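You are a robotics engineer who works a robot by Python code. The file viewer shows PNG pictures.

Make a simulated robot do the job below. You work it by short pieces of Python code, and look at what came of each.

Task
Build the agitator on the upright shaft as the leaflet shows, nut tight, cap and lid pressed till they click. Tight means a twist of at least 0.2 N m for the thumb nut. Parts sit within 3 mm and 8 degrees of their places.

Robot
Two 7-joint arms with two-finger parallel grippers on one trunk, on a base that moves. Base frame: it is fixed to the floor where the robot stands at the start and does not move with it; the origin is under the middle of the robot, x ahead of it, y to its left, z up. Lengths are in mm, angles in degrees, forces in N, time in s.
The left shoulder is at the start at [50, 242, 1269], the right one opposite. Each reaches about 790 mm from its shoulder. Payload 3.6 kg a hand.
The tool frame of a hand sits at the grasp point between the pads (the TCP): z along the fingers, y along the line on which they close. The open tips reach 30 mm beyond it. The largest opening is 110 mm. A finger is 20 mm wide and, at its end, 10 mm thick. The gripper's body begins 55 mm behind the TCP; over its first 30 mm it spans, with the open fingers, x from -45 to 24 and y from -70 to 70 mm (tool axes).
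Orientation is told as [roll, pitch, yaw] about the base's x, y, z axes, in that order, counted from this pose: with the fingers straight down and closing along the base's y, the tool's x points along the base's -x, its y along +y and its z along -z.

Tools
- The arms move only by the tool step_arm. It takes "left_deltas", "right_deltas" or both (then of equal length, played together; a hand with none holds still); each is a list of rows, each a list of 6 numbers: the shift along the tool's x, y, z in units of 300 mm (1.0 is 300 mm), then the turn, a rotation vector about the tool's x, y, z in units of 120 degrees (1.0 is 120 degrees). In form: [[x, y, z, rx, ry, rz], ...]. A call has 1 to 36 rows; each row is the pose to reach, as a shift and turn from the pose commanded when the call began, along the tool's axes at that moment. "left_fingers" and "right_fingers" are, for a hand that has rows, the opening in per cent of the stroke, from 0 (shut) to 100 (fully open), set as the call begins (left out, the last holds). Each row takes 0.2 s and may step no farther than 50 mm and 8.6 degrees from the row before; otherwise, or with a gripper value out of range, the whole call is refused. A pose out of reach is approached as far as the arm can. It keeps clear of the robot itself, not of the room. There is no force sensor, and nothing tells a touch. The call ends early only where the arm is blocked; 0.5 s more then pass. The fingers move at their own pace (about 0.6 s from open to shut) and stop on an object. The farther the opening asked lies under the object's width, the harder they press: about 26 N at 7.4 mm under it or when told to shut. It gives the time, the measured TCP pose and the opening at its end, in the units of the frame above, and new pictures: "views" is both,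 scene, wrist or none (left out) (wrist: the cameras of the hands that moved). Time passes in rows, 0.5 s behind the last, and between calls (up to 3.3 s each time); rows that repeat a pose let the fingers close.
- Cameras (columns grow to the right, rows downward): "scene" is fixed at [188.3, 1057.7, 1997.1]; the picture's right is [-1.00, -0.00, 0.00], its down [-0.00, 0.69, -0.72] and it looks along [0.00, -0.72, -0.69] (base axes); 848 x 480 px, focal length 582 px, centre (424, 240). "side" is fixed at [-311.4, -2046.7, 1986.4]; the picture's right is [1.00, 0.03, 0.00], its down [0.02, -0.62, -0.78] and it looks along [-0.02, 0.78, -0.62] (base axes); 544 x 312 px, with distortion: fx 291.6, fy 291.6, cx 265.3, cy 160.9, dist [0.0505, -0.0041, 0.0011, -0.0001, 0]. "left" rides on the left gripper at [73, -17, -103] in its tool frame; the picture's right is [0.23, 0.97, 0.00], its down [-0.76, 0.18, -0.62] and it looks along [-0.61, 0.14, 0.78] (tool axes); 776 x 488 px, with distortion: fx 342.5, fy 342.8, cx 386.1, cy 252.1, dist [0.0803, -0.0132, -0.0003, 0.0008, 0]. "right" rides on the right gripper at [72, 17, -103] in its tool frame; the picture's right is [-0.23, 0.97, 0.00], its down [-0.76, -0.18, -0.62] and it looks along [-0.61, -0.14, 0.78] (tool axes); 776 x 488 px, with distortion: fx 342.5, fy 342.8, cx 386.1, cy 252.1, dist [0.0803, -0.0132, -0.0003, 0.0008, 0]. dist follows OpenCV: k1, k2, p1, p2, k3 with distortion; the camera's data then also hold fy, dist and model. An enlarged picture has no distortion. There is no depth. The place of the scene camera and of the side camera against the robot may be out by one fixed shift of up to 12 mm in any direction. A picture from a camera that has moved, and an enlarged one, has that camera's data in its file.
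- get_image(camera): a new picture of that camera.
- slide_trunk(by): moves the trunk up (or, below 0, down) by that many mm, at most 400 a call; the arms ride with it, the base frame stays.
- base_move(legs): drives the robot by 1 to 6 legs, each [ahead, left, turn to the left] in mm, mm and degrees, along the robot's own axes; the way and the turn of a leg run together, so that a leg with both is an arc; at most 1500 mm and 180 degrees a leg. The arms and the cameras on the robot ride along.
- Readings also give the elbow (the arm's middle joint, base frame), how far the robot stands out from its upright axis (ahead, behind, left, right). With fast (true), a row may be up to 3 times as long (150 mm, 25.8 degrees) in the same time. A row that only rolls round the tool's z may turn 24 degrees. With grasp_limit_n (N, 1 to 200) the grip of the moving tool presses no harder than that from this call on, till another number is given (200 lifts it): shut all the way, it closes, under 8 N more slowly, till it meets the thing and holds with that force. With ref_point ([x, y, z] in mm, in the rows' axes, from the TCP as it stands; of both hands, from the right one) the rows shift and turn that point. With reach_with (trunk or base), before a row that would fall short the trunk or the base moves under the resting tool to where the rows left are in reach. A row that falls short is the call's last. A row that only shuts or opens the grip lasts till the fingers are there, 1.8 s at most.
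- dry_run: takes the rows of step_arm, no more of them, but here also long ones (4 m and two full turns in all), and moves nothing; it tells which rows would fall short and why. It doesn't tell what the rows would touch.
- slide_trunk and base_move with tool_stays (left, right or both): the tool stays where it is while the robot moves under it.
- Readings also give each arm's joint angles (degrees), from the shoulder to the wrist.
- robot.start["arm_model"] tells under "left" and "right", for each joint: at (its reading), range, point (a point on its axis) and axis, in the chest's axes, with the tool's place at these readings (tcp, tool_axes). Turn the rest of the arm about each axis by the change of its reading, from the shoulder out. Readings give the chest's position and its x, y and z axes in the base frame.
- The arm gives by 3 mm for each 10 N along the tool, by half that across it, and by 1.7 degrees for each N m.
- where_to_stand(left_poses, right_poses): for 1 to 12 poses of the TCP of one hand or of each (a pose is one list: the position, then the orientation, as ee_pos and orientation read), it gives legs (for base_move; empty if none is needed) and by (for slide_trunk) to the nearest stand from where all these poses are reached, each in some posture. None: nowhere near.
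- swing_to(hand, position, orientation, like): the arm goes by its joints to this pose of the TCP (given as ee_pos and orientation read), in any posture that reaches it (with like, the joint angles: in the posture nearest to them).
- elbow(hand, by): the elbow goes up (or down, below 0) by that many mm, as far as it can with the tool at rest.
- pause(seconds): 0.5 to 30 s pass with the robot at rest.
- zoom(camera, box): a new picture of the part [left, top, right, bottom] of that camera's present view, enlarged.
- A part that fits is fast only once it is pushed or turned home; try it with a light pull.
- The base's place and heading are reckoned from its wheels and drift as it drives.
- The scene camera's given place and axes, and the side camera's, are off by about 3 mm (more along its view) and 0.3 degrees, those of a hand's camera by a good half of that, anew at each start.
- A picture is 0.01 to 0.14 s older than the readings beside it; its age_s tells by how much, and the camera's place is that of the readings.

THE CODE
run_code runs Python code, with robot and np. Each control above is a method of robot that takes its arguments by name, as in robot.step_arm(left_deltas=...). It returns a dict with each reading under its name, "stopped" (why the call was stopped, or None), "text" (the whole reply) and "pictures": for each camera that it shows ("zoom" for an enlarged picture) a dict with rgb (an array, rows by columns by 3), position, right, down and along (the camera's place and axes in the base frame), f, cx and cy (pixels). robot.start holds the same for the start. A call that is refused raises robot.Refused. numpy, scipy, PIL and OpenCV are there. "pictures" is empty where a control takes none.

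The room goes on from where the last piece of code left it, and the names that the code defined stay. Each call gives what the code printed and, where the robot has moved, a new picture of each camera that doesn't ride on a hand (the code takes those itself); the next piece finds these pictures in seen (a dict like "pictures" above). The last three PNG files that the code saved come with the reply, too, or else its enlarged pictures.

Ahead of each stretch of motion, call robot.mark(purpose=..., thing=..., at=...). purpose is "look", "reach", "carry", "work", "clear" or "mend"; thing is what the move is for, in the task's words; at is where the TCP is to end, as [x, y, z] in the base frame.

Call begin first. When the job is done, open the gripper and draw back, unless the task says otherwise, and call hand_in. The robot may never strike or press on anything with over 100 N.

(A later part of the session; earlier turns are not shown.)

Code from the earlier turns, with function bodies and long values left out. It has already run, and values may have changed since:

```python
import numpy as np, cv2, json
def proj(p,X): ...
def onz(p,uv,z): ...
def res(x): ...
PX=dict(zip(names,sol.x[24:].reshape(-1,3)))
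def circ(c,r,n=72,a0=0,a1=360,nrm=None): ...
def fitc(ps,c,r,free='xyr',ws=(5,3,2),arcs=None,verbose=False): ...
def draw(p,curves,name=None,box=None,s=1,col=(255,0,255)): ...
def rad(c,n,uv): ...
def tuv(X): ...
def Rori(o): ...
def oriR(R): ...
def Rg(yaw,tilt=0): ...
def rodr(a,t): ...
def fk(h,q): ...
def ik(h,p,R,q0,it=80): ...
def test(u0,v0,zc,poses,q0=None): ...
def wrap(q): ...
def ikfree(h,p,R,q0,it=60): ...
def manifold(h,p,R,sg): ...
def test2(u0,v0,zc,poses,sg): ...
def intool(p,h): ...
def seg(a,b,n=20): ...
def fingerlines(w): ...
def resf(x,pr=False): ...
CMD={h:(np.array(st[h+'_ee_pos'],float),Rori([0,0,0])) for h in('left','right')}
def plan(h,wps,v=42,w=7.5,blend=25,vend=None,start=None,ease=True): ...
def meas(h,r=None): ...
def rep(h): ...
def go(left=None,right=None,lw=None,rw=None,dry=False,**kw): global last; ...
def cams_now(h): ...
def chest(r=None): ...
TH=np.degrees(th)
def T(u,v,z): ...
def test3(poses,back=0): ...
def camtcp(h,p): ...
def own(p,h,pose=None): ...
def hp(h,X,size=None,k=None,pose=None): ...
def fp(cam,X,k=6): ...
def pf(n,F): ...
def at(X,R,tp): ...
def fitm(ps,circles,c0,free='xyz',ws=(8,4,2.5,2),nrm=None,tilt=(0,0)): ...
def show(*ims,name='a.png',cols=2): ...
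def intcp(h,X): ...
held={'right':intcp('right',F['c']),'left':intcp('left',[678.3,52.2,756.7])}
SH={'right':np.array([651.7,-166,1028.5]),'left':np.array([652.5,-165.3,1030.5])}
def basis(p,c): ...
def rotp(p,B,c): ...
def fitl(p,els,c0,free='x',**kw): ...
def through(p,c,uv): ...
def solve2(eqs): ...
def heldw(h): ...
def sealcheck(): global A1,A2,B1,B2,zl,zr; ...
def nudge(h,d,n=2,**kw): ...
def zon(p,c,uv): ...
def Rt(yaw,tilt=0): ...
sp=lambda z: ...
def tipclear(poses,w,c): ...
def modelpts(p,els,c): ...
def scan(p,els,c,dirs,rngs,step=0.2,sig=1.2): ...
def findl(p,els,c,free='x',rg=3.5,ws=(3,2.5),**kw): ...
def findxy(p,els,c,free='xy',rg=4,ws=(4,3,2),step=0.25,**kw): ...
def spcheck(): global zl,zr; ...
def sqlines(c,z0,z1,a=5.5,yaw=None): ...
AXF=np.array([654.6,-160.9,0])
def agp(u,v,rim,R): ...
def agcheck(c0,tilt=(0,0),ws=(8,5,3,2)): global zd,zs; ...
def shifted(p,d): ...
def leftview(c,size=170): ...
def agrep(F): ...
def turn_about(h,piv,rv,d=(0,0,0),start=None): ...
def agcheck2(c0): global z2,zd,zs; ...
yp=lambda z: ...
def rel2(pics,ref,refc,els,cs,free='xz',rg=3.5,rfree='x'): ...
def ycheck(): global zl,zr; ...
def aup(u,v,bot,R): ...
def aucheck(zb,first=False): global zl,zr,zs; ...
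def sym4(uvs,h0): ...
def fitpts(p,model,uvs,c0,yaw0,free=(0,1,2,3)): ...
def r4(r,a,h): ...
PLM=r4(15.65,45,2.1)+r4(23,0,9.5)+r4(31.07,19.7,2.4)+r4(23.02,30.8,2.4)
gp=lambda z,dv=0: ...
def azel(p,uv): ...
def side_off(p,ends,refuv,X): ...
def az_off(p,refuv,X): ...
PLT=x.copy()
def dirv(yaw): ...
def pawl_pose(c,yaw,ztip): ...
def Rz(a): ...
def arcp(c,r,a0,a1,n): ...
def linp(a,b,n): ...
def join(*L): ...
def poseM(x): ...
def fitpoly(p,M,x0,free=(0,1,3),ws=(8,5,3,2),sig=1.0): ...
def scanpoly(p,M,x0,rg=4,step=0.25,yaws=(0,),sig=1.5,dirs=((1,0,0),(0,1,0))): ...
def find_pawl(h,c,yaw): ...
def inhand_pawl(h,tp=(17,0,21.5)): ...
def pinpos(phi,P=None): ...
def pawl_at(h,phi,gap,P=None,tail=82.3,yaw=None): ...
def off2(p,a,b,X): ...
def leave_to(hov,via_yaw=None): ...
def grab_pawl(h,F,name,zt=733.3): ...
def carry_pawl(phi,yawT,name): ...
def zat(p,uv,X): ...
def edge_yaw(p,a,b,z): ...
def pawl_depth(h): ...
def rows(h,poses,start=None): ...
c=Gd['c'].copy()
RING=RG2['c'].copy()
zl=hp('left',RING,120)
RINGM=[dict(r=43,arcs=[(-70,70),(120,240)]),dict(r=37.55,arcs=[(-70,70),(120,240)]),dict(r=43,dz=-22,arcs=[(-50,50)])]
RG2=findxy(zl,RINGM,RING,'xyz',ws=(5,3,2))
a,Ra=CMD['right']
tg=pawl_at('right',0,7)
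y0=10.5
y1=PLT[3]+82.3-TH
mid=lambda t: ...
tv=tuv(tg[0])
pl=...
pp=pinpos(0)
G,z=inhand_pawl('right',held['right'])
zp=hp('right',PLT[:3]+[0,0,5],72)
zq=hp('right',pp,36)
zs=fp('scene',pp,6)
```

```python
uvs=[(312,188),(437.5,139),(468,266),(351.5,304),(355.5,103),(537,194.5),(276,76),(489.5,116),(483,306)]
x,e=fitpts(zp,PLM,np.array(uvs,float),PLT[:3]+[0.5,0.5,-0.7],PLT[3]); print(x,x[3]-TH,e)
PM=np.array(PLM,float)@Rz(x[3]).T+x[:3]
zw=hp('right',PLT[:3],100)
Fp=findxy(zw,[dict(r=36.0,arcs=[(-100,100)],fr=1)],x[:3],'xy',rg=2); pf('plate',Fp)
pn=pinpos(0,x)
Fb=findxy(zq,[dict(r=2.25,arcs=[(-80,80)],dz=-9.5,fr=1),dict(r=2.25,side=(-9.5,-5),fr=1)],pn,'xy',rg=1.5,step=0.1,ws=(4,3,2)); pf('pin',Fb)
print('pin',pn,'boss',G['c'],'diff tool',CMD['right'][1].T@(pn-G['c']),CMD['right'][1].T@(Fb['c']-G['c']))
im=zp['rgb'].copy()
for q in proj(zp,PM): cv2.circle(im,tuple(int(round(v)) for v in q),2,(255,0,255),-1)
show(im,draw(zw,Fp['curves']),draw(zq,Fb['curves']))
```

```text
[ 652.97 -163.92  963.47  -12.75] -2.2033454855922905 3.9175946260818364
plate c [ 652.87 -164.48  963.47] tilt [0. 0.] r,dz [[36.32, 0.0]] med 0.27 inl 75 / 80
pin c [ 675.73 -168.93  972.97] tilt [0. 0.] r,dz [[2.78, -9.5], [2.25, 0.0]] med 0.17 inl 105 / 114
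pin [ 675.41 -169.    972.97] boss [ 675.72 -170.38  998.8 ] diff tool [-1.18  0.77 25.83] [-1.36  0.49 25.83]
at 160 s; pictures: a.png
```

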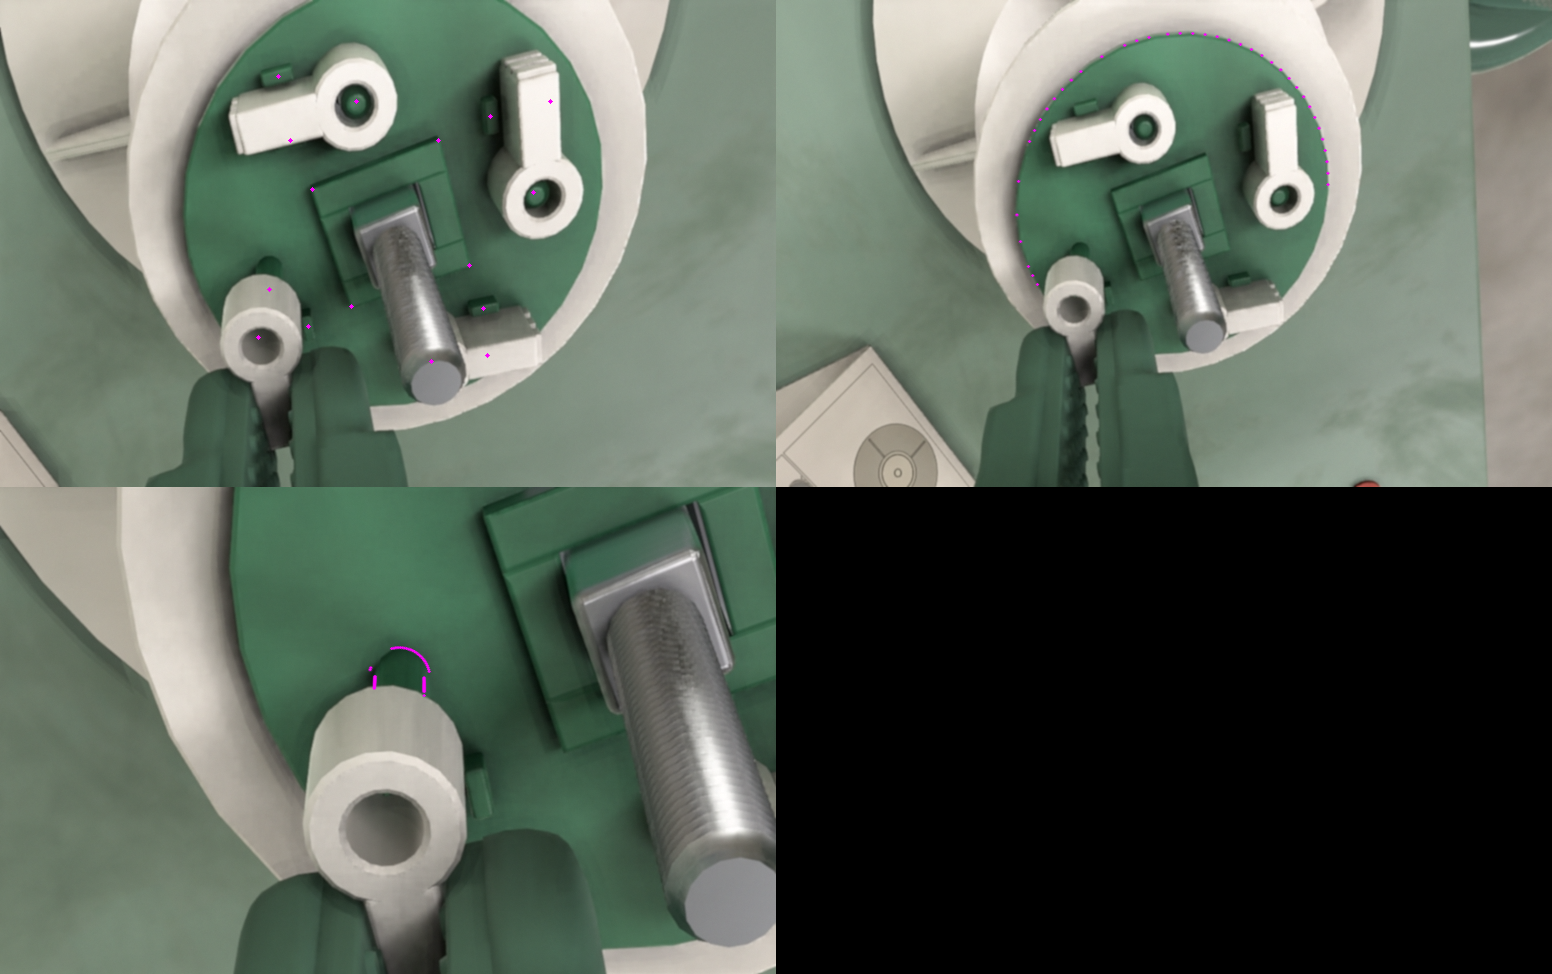

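```python
ims=[]
for ph in (270,180):
    c0=onz(zp,(355,103) if ph==270 else (541,199),980.5)
    zb_=hp('right',c0-[0,0,2],24)
    arcs=[(0,360)]
    Fq=findxy(zb_,[dict(r=6.15,arcs=arcs)],c0,'xyz',rg=1.5,step=0.1,ws=(4,3,2)); pf('boss%d'%ph,Fq); ims.append(draw(zb_,Fq['curves']))
tp=onz(zp,(436,382),1027.5); zt_=hp('right',tp,14)
Ft=findxy(zt_,[dict(r=2.7,fr=1)],tp,'xy',rg=1,step=0.1,ws=(8,4,3)); pf('tip',Ft); ims.append(draw(zt_,Ft['curves']))
for zz in (963.5,966,967.5,969):
    x,e=fitpts(zp,PLM,np.array(uvs[:4],float),[653,-164.5,zz],PLT[3],free=(0,1,3)); 
    tq=onz(zt_,proj(zt_,Ft['c'])[0],zz+60.2)
    print(zz,x,round(e,1),'tip',tq)
show(*ims)
```

```text
boss270 c [ 648.08 -187.43  980.34] tilt [0. 0.] r,dz [[6.15, 0.0]] med 0.38 inl 147 / 152
boss180 c [ 630.26 -160.07  980.34] tilt [0. 0.] r,dz [[6.15, 0.0]] med 0.26 inl 149 / 152
tip c [ 653.01 -165.83 1027.5 ] tilt [0. 0.] r,dz [[2.93, 0.0]] med 0.28 inl 167 / 176
963.5 [ 652.94 -164.09  963.5   -13.06] 1.6 tip [ 653.46 -163.81 1023.7 ]
966 [ 652.79 -164.9   966.    -13.06] 2.9 tip [ 653.17 -165.14 1026.2 ]
967.5 [ 652.69 -165.38  967.5   -13.06] 3.7 tip [ 652.99 -165.94 1027.7 ]
969 [ 652.6  -165.86  969.    -13.06] 4.6 tip [ 652.82 -166.73 1029.2 ]
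at 160 s; pictures: a.png
```

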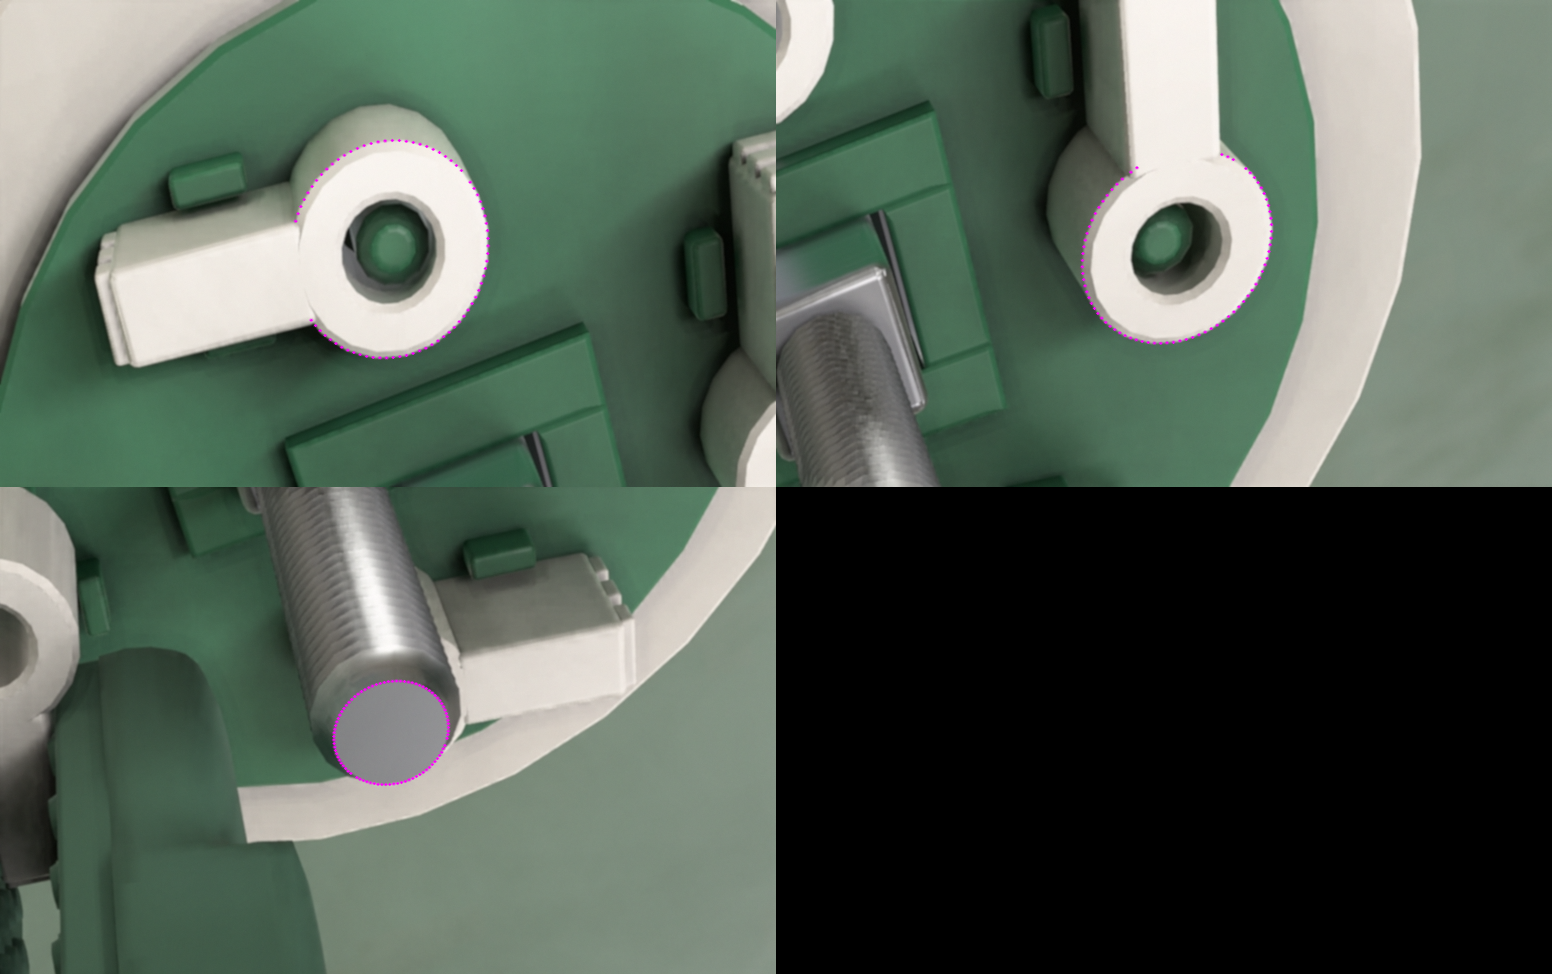

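```python
best=None
for s_ in np.arange(0.96,1.0,0.002):
    x,e=fitpts(zp,np.array(PLM,float)*[s_,s_,1],np.array(uvs,float),[652.7,-165.3,967.3],PLT[3],free=(0,1,3))
    if best is None or e<best[0]: best=(e,s_,x)
print(best); e,s_,x=best
pn=x[:3]+Rz(x[3])@np.array([23*s_,0,9.5])
Fb=findl(zq,[dict(r=2.2,side=(-9.3,-6),fr=1)],pn,'x',rg=1.5); pf('pin',Fb)
# pin base tip by hand
pb=onz(zq,(1249-848,162),967.3); d_=pb-zq['position']; d_[2]=0; d_/=np.linalg.norm(d_); print('from base edge',pb+d_*2.2)
Rr=CMD['right'][1]
print(pn,G['c'],Rr.T@(pn-G['c']),Rr.T@(Fb['c']-G['c']),Rr.T@(pb+d_*2.2-G['c']))
show(draw(zq,Fb['curves']+[circ(pn-[0,0,9.5],2.2)]))
```

```text
(np.float64(3.160066959557298), np.float64(0.982), array([ 652.75, -165.18,  967.3 ,  -12.73]))
pin c [ 674.84 -170.21  976.8 ] tilt [0. 0.] r,dz [[2.19, 0.0]] med 0.25 inl 78 / 78
from base edge [ 674.62 -170.31  967.3 ]
[ 674.78 -170.16  976.8 ] [ 675.72 -170.38  998.8 ] [ 0.12  0.96 22.  ] [ 0.14  0.88 22.  ] [ 0.32  1.06 31.5 ]
at 160 s; pictures: a.png
```

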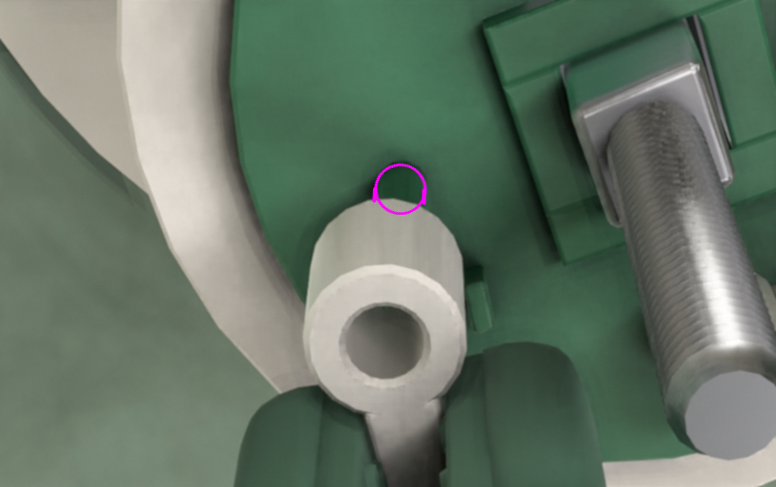

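```python
PLR=x.copy(); PN=pn.copy()
p,R=CMD['right']; d=R@np.array([0.15,0.95,0])
robot.mark(purpose='carry',thing='white pawl',at=(p+d-[0,0,18]).tolist())
go(right=[(p+d*0.7-[0,0,2.5],R),(p+d-[0,0,5],R),(p+d-[0,0,6.5],R)])
def chk():
    global zp,zq
    G,z=inhand_pawl('right',held['right']); cs=[]
    for ph,c0 in ((270,[648.08,-187.43,980.34]),(180,[630.26,-160.07,980.34])):
        zb_=hp('right',np.array(c0)-[0,0,2],24)
        Fq=findxy(zb_,[dict(r=6.15)],np.array(c0),'xyz',rg=2,step=0.1,ws=(4,3,2)); cs.append(Fq['c']-c0)
    sh=np.mean(cs,0); print('shift',cs); print('pin-boss tool',CMD['right'][1].T@(PN+sh-G['c']))
    zq=hp('right',PN,36); zp=hp('right',PLR[:3]+[0,0,5],80); show(draw(zq,[circ(PN+sh-[0,0,9.5],2.2)]),zp['rgb'],fp('scene',PN,6)['rgb'])
chk()
```

```text
right t 160.7 pos [ 679.7 -157.  1015.7] meas-cmd [-0.5 -1.4  1. ] rot [ 0.09 -0.03 -0.15] w 5.1 q [100, 6, -73, 86, 138, -136, 49] elb [548.0, -401.0, 1123.0]
held c [ 674.79 -170.18  992.3 ] tilt [0. 0.] r,dz [[6.15, 0.0], [3.0, -0.35], [6.15, -13.56], [6.15, 0.0]] med 0.43 inl 295 / 339
in tool [15.59  0.01 22.4 ]
shift [array([-0.26,  0.42,  1.17]), array([-0.25,  0.42,  1.19])]
pin-boss tool [-0.32  0.41 14.32]
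at 161 s; pictures: scene, side, a.png
```

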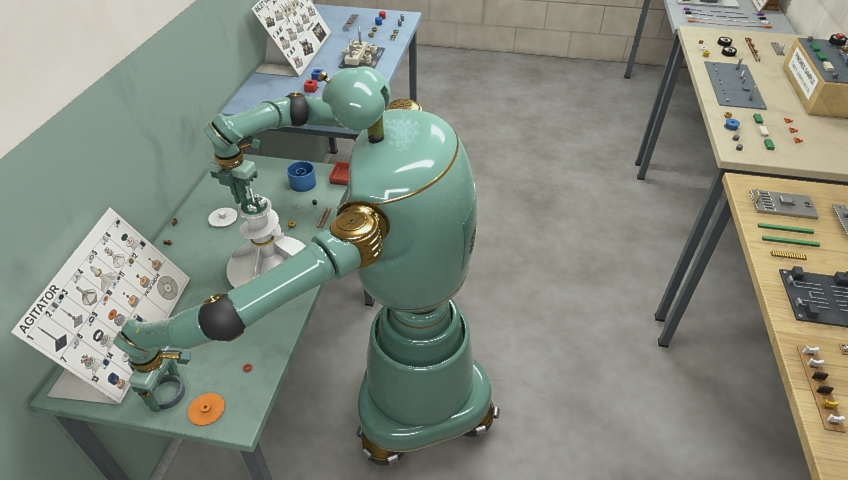

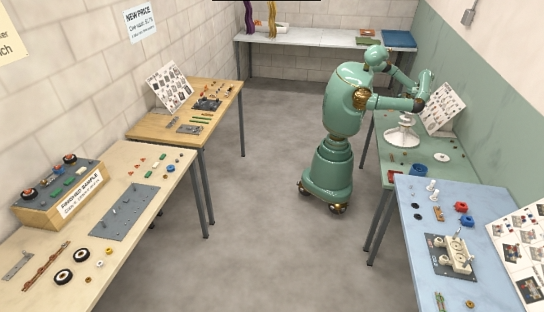

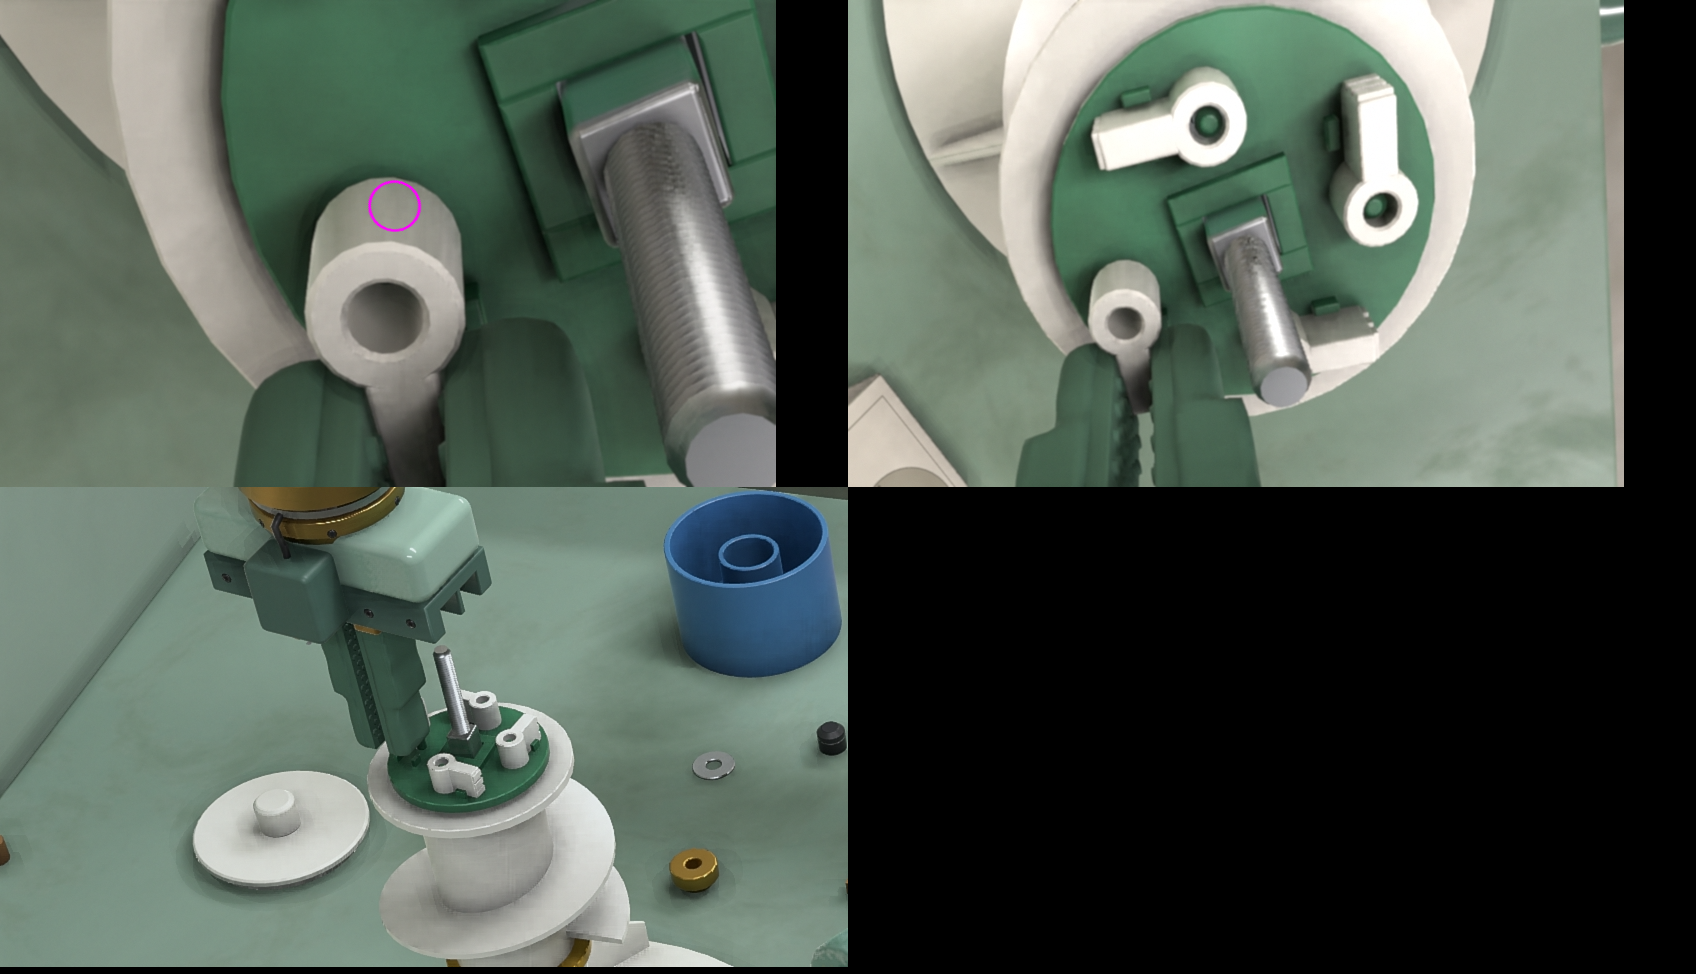

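```python
p,R=CMD['right']; d=R@np.array([-0.3,0.45,0])
go(right=[(p+d-[0,0,k],R) for k in (1,3,5.5,8,10,11.2)])
chk(); z_=pawl_depth('right')
```

```text
right t 162.3 pos [ 678.7 -155.6 1006.6] meas-cmd [-1.2 -0.5  3.1] rot [ 0.06 -0.13 -0.05] w 5.1 q [98, 7, -73, 87, 136, -135, 49] elb [545.0, -404.0, 1114.0]
held c [ 674.47 -169.74  981.1 ] tilt [0. 0.] r,dz [[6.15, 0.0], [3.0, -0.35], [6.15, -13.52], [6.15, 0.0]] med 0.47 inl 314 / 351
in tool [15.59  0.   22.4 ]
shift [array([-0.23, -0.24,  0.4 ]), array([-0.08, -0.2 ,  0.52])]
pin-boss tool [ 0.54 -0.36  3.84]
held c [ 674.47 -169.74  981.1 ] tilt [0. 0.] r,dz [[6.15, 0.0], [3.0, -0.35], [6.15, -13.51], [6.15, 0.0]] med 0.47 inl 313 / 350
in tool [15.59  0.   22.4 ]
free depth [16.12  0.13 21.47] 0.27
at 162 s; pictures: scene, side, a.png
```

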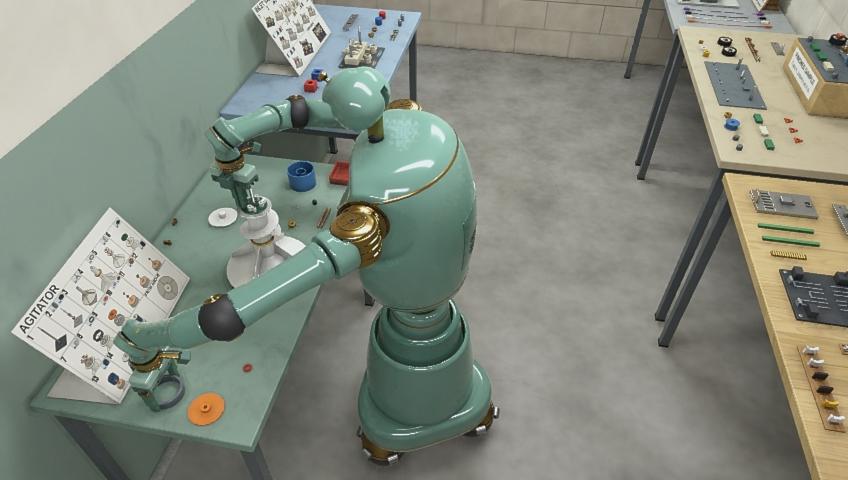

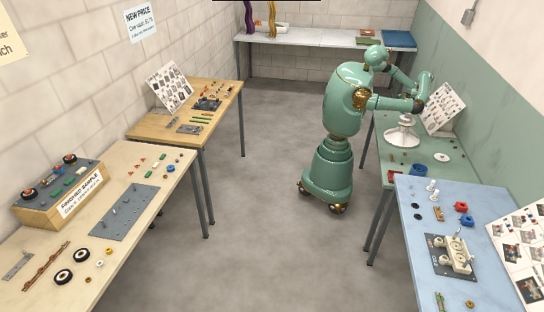

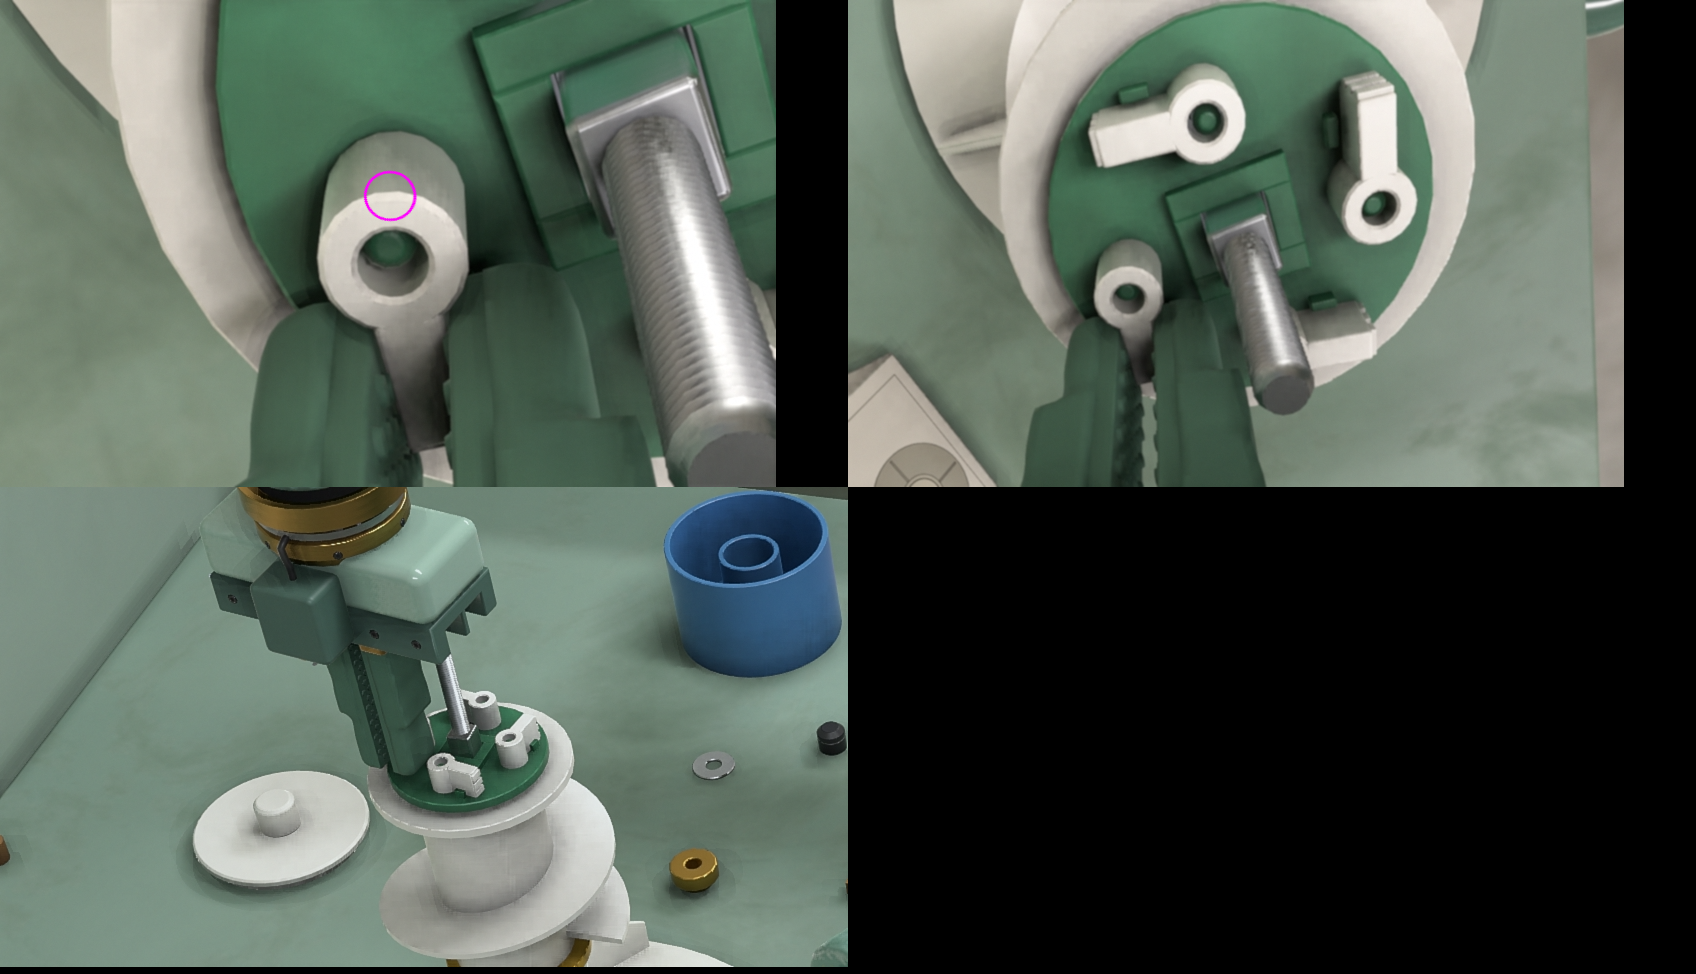

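```python
a,Ra=CMD['right']; stl=PX['steel']+[-1.5,-3.5,0.5]
hovR=(np.r_[stl[:2],719+30+22],Rt(45))
plR=[(a,Ra),(a,Ra)]+plan('right',[(a*[1,1,0]+[0,0,1072],Ra),(T(30,-75,1072),Rt(74)),(T(27,-240,900),Rt(55)),(hovR[0]+[0,0,40],hovR[1]),hovR],blend=12,vend=6)
b,Rb=CMD['left']; RL=Rt(-15); axL=np.r_[SH['left'][:2],0]
tgL=(axL+[0,0,1024],RL)
plL=plan('left',[(b+[0,0,50],Rb),(T(45,250,990),Rt(-8)),(T(5,75,1078),RL),(axL+[0,0,1078],RL),tgL],blend=14,vend=5)
print(len(plR),len(plL))
for i in range(max(len(plR),len(plL))):
    l_=plL[min(i,len(plL)-1)][0]; r_=plR[min(i,len(plR)-1)][0]; print(i,tuv(l_).round(),tuv(r_).round(),round(np.linalg.norm(l_-r_)))
go(left=plL+[(axL+[0,0,998],RL)],right=plR,dry=True)
```

```text
19 20
0 [ 92. 453. 772.] [  24.   10. 1003.] 504
1 [ 92. 451. 804.] [  24.   10. 1003.] 489
2 [ 85. 423. 833.] [  24.   10. 1019.] 457
3 [ 78. 393. 860.] [  24.   10. 1051.] 431
4 [ 71. 364. 887.] [  26.  -12. 1072.] 421
5 [ 64. 334. 914.] [  28.  -51. 1072.] 418
6 [ 58. 304. 941.] [  30.  -86. 1060.] 409
7 [ 51. 274. 968.] [  29. -114. 1032.] 394
8 [ 43. 243. 993.] [  29. -141. 1003.] 385
9 [  35.  208. 1011.] [  28. -168.  975.] 378
10 [  27.  172. 1029.] [  28. -195.  946.] 377
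11 [  19.  136. 1047.] [  27. -223.  918.] 382
12 [  11.  100. 1065.] [  27. -247.  887.] 391
13 [   4.   63. 1078.] [  26. -268.  854.] 400
14 [   2.   22. 1078.] [  25. -286.  822.] 402
15 [   0.   -5. 1069.] [  25. -293.  800.] 395
16 [   0.   -5. 1049.] [  25. -293.  786.] 391
17 [   0.   -5. 1037.] [  25. -293.  777.] 389
18 [   0.   -5. 1029.] [  25. -293.  771.] 387
19 [   0.   -5. 1024.] [  25. -293.  771.] 384
21 rows every row is in reach
at 162 s; pictures: scene, side
```

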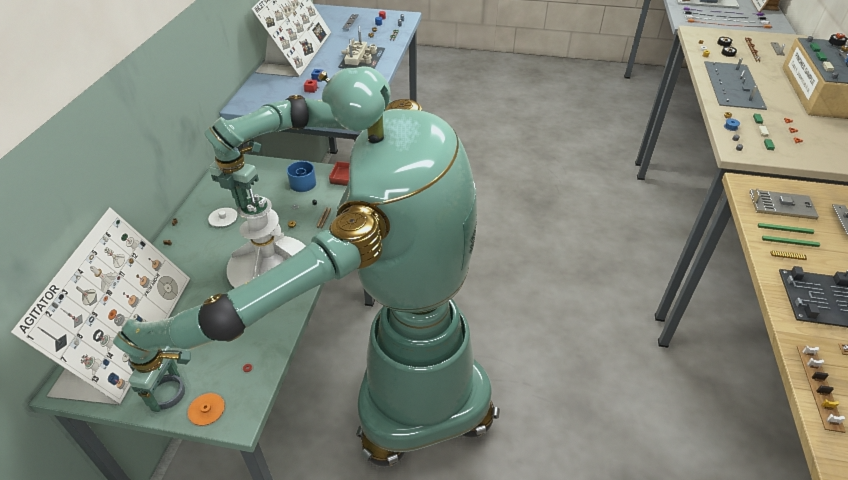

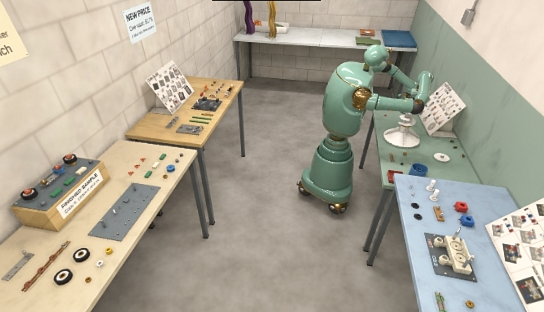

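```python
robot.mark(purpose='carry',thing='dark ring',at=tgL[0].tolist())
go(left=plL,right=plR,rw=12); held.pop('right',None)
zl=hp('left',heldw('left')-[0,0,15],125); zs=fp('scene',AXF_:=np.r_[AXF[:2],985],6); zr=hp('right',stl,50)
RG2=findxy(zl,RINGM,heldw('left'),'xyz',ws=(5,3,2)); pf('ring',RG2); print(intcp('left',RG2['c']))
show(zl['rgb'],zs['rgb'],zr['rgb'],hp('left',PLT[:3],70)['rgb'])
```

```text
left t 166.8 pos [ 651.  -166.  1023.4] meas-cmd [-2.3 -0.2 -0.6] rot [-0.05  0.13  0.15] w 84.4 q [134, 9, -113, 95, 147, -86, 85] elb [603.0, 112.0, 1284.0]
right t 166.8 pos [ 622.8 -454.   771.9] meas-cmd [-2.1 -0.8  0.9] rot [-0.08 -0.06 -0.15] w 12.0 q [60, 50, -64, 100, 97, -105, 32] elb [365.0, -589.0, 992.0]
ring c [ 653.27 -165.82 1009.93] tilt [0. 0.] r,dz [[43.0, 0.0], [37.55, 0.0], [43.0, -22.0]] med 0.26 inl 259 / 269
[ 0.02 -0.03 14.07]
at 167 s; pictures: scene, side, a.png
```

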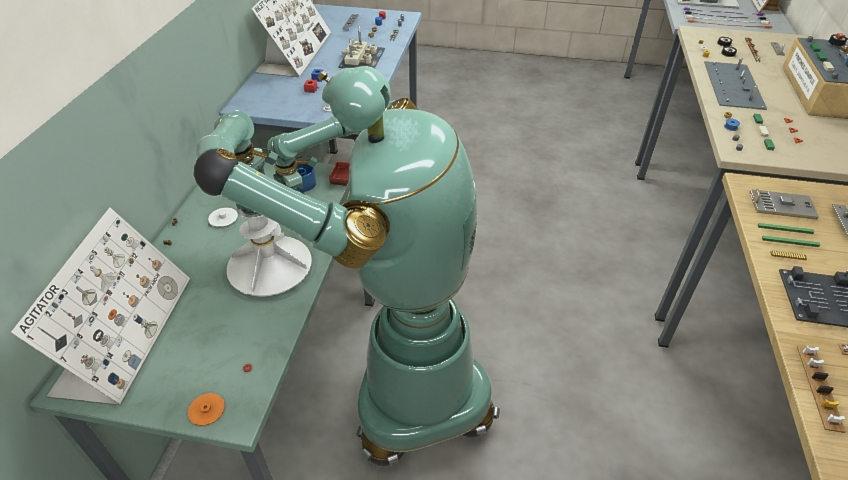

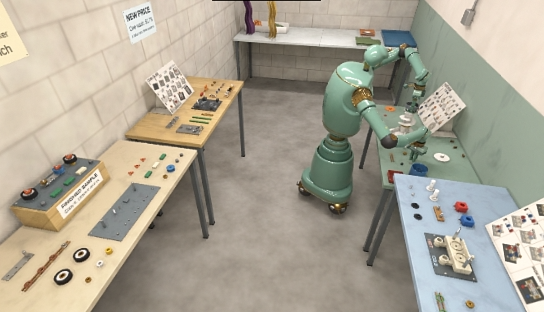

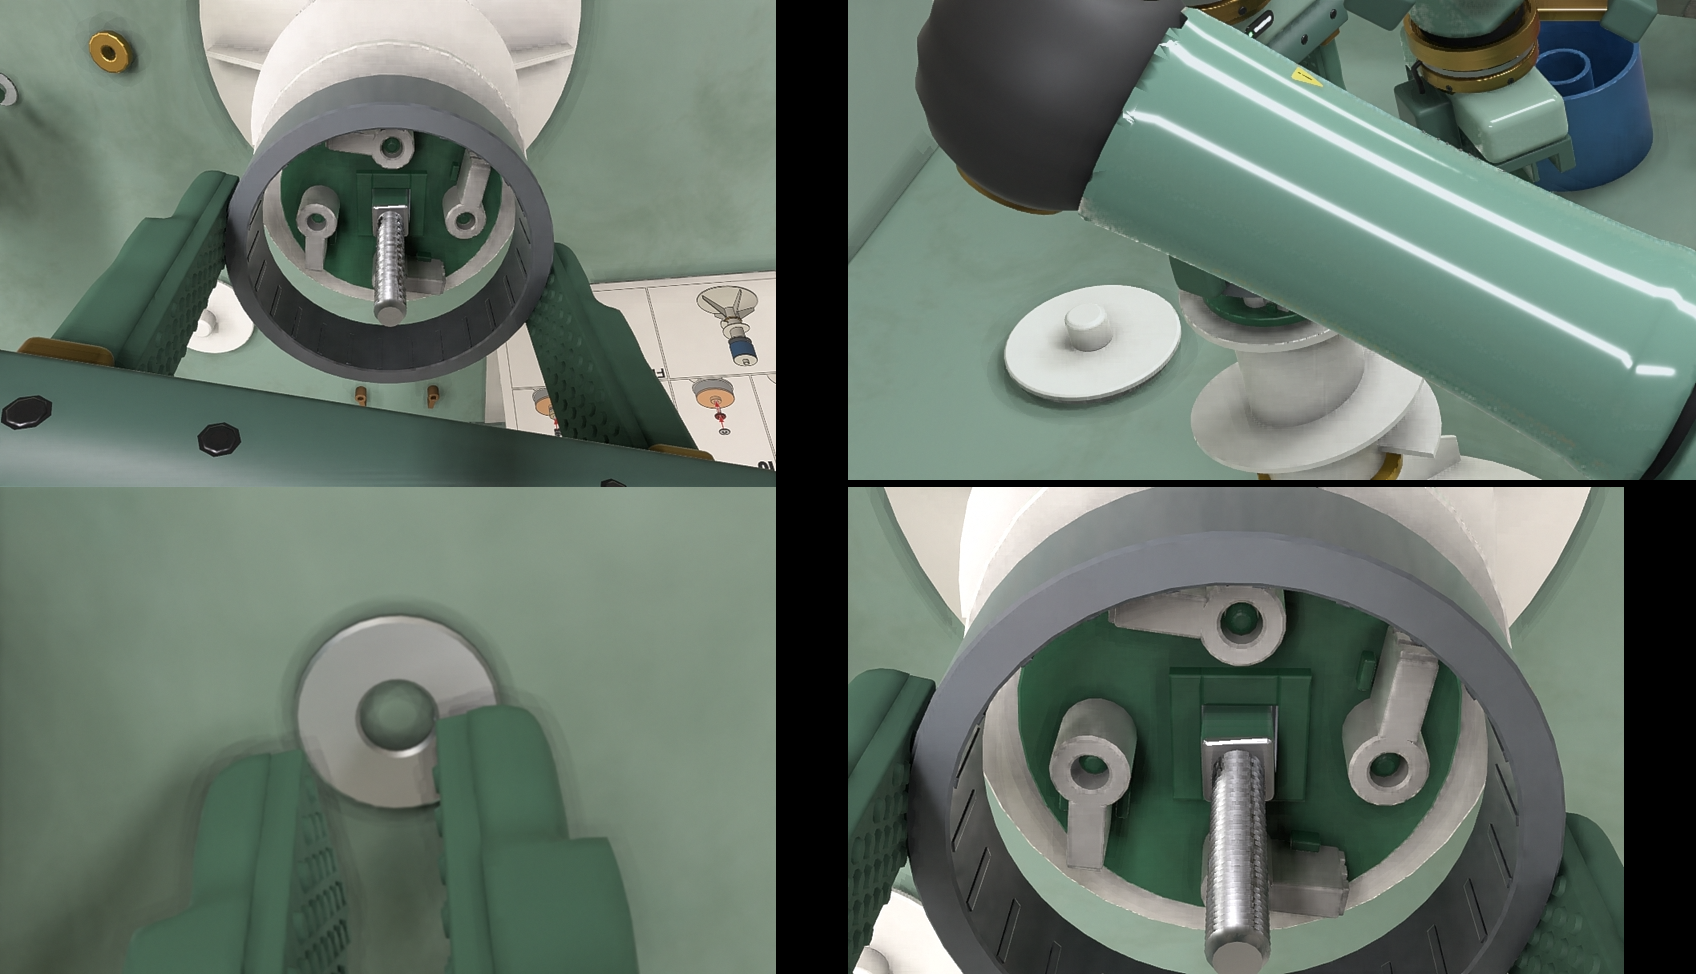

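```python
def tipfit(h,c0,free='xy'):
    z=hp(h,c0,16); F=findxy(z,[dict(r=2.93)],c0,free,rg=3,step=0.1,ws=(8,4,3)); return F,z
Ft,zt_=tipfit('left',SH['left']+[1,0,0.3]); pf('tip',Ft)
zp=hp('left',PLT[:3],70); ims=[draw(zt_,Ft['curves'])]; cs=[]
for uv in [(1091-848,770-487),(1243-848,625-487),(1387-848,771-487)]:
    c0=onz(zp,uv,982.5); zb_=hp('left',c0,24)
    Fq=findxy(zb_,[dict(r=6.15)],c0,'xyz',rg=1.5,step=0.1,ws=(4,3,2)); pf('boss',Fq); cs.append(Fq['c'])
Fp=findxy(zp,[dict(r=35.5,arcs=[(85,160),(-160,-75)],fr=1),dict(r=46,dz=-6.8,arcs=[(100,260)],fr=1)],np.r_[Ft['c'][:2],969.6],'xy',rg=3); pf('plate',Fp)
print((cs[0]+cs[2])/2,heldw('left'))
show(*ims,draw(zp,Fp['curves']))
```

```text
tip c [ 653.82 -165.56 1029.8 ] tilt [0. 0.] r,dz [[2.93, 0.0]] med 0.75 inl 115 / 167
boss c [ 648.62 -187.35  983.93] tilt [0. 0.] r,dz [[6.15, 0.0]] med 0.26 inl 148 / 152
boss c [ 631.02 -159.84  984.04] tilt [0. 0.] r,dz [[6.15, 0.0]] med 0.26 inl 119 / 122
boss c [ 657.99 -142.83  984.19] tilt [0. 0.] r,dz [[6.15, 0.0]] med 0.25 inl 144 / 146
plate c [ 653.5  -165.06  969.6 ] tilt [0. 0.] r,dz [[35.89, 0.0], [46.05, -6.8]] med 0.44 inl 109 / 123
[ 653.31 -165.09  984.06] [ 653.24 -165.86 1009.86]
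at 167 s; pictures: a.png
```

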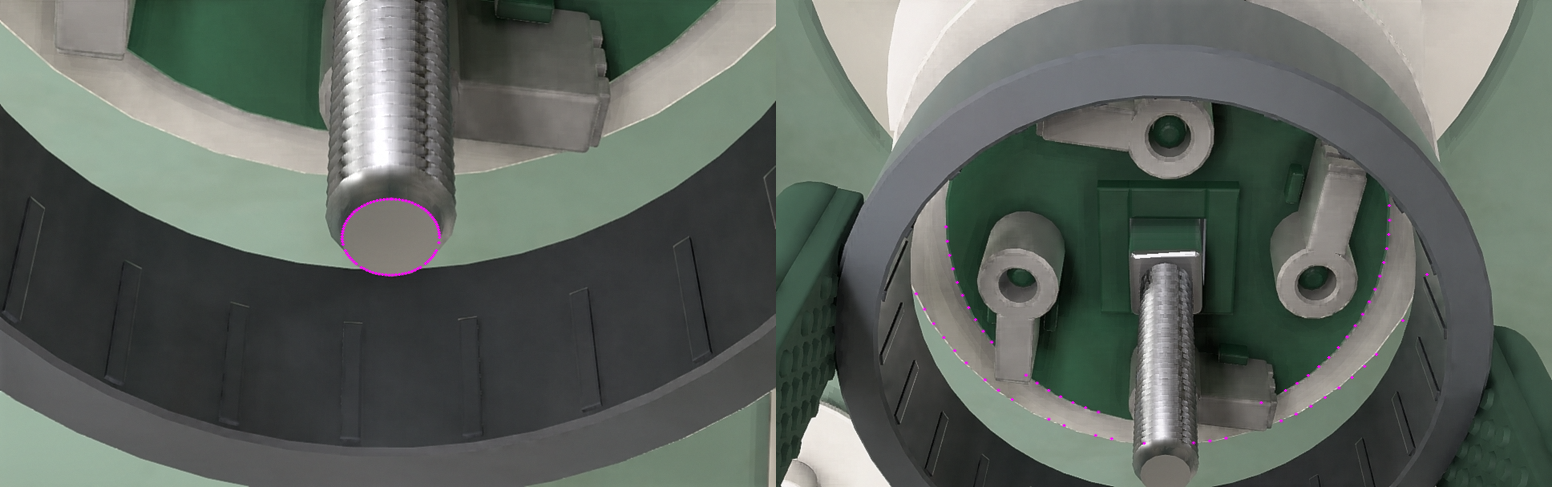

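```python
p,R=CMD['left']; d=np.array([0.1,0.6,0])
robot.mark(purpose='carry',thing='dark ring',at=(p+d-[0,0,23.8]).tolist())
go(left=[(p+d-[0,0,k],R) for k in (2,6,11,15,18,20.5,22.5,23.8)])
zl=hp('left',heldw('left')-[0,0,10],115)
RG2=findxy(zl,RINGM,heldw('left'),'xyz',ws=(5,3,2)); pf('ring',RG2); print(intcp('left',RG2['c']))
Ft,zt_=tipfit('left',SH['left']+[0.3,0.3,0.6]); pf('tip',Ft)
show(zl['rgb'],fp('scene',AXF_-[0,0,15],6)['rgb'],fp('side',AXF_-[0,0,15],6)['rgb'],hp('left',heldw('left')+R@np.array([43,0,20]),50)['rgb'])
```

```text
left t 168.9 pos [ 653.  -168.6  999.9] meas-cmd [-0.4 -3.4 -0.3] rot [-0.05  0.13  0.15] w 84.4 q [132, 9, -114, 96, 144, -84, 85] elb [612.0, 106.0, 1274.0]
ring c [ 653.35 -165.09  985.43] tilt [0. 0.] r,dz [[43.0, 0.0], [37.55, 0.0], [43.0, -22.0]] med 0.35 inl 160 / 174
[ 0.1   0.08 14.77]
tip c [ 651.79 -163.91 1030.1 ] tilt [0. 0.] r,dz [[2.93, 0.0]] med 0.25 inl 159 / 162
at 169 s; pictures: scene, side, a.png
```

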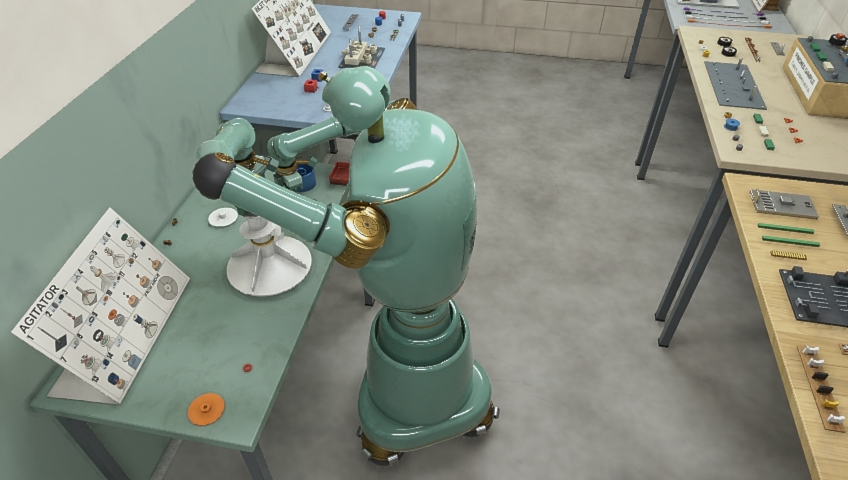

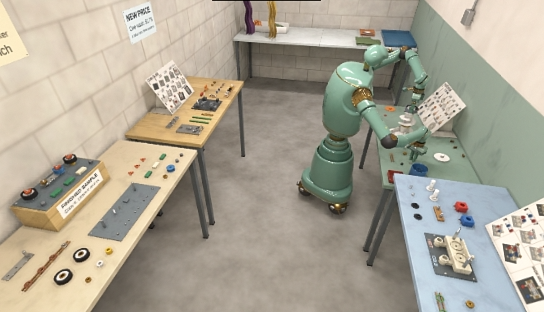

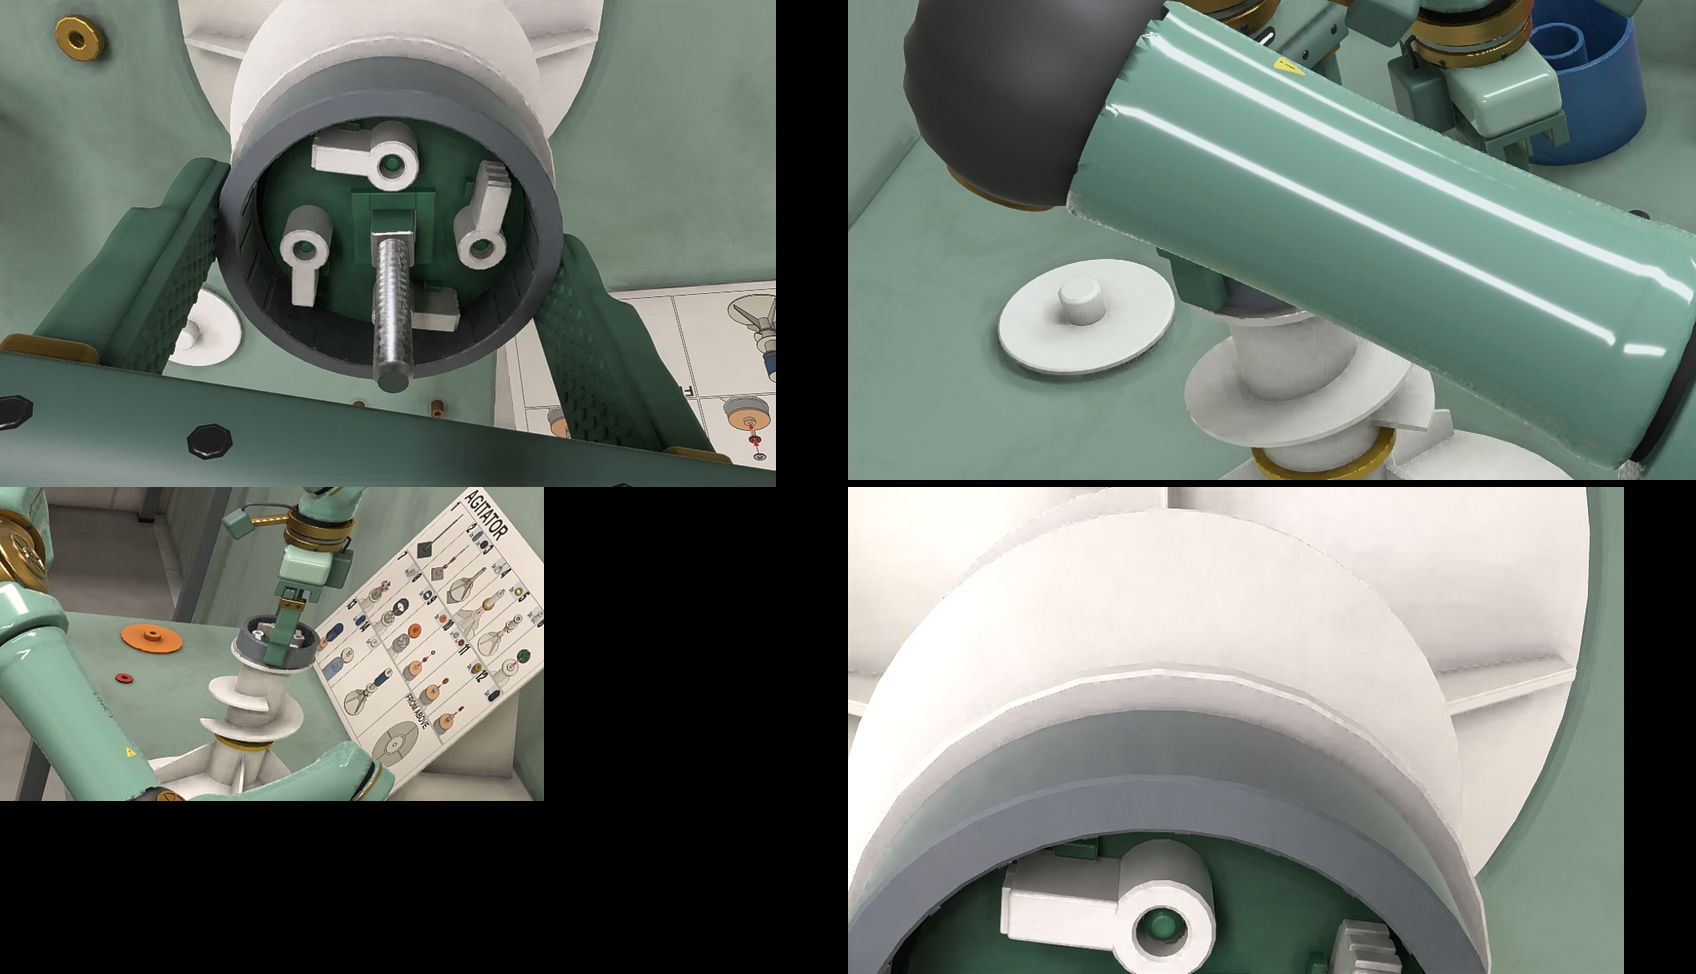

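```python
cs2=[]
for c0 in cs:
    zb_=hp('left',c0,24); Fq=findxy(zb_,[dict(r=6.15)],c0,'xyz',rg=2.5,step=0.1,ws=(4,3,2)); pf('boss',Fq); cs2.append(Fq['c'])
print((cs2[0]+cs2[2])/2)
zf=hp('left',heldw('left')+CMD['left'][1]@np.array([25,0,20]),80)
Ff=findxy(zf,[dict(r=46,arcs=[(-55,55)])],np.r_[653,-164.5,963],'xy',rg=2); pf('flange',Ff)
Fr_=findxy(zf,[dict(r=43,arcs=[(-50,50)])],np.r_[653.3,-165.1,963.5],'xy',rg=1.5); pf('ring bottom',Fr_)
show(draw(zf,Ff['curves']+Fr_['curves']),cv2.resize(fp('side',AXF_-[0,0,15],6)['rgb'][100:210,200:350],None,fx=4.4,fy=4.4,interpolation=cv2.INTER_CUBIC),cv2.resize(fp('scene',AXF_-[0,0,15],6)['rgb'][230:350,300:500],None,fx=4,fy=4,interpolation=cv2.INTER_CUBIC))
```

```text
boss c [ 647.44 -185.87  983.17] tilt [0. 0.] r,dz [[6.15, 0.0]] med 0.29 inl 151 / 156
boss c [ 630.2  -159.23  983.22] tilt [0. 0.] r,dz [[6.15, 0.0]] med 0.26 inl 149 / 153
boss c [ 656.76 -141.62  983.31] tilt [0. 0.] r,dz [[6.15, 0.0]] med 0.27 inl 146 / 150
[ 652.1  -163.74  983.24]
flange c [ 653.14 -164.35  963.  ] tilt [0. 0.] r,dz [[46.0, 0.0]] med 0.46 inl 42 / 48
ring bottom c [ 653.35 -165.24  963.5 ] tilt [0. 0.] r,dz [[43.0, 0.0]] med 0.3 inl 41 / 46
at 169 s; pictures: a.png
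```

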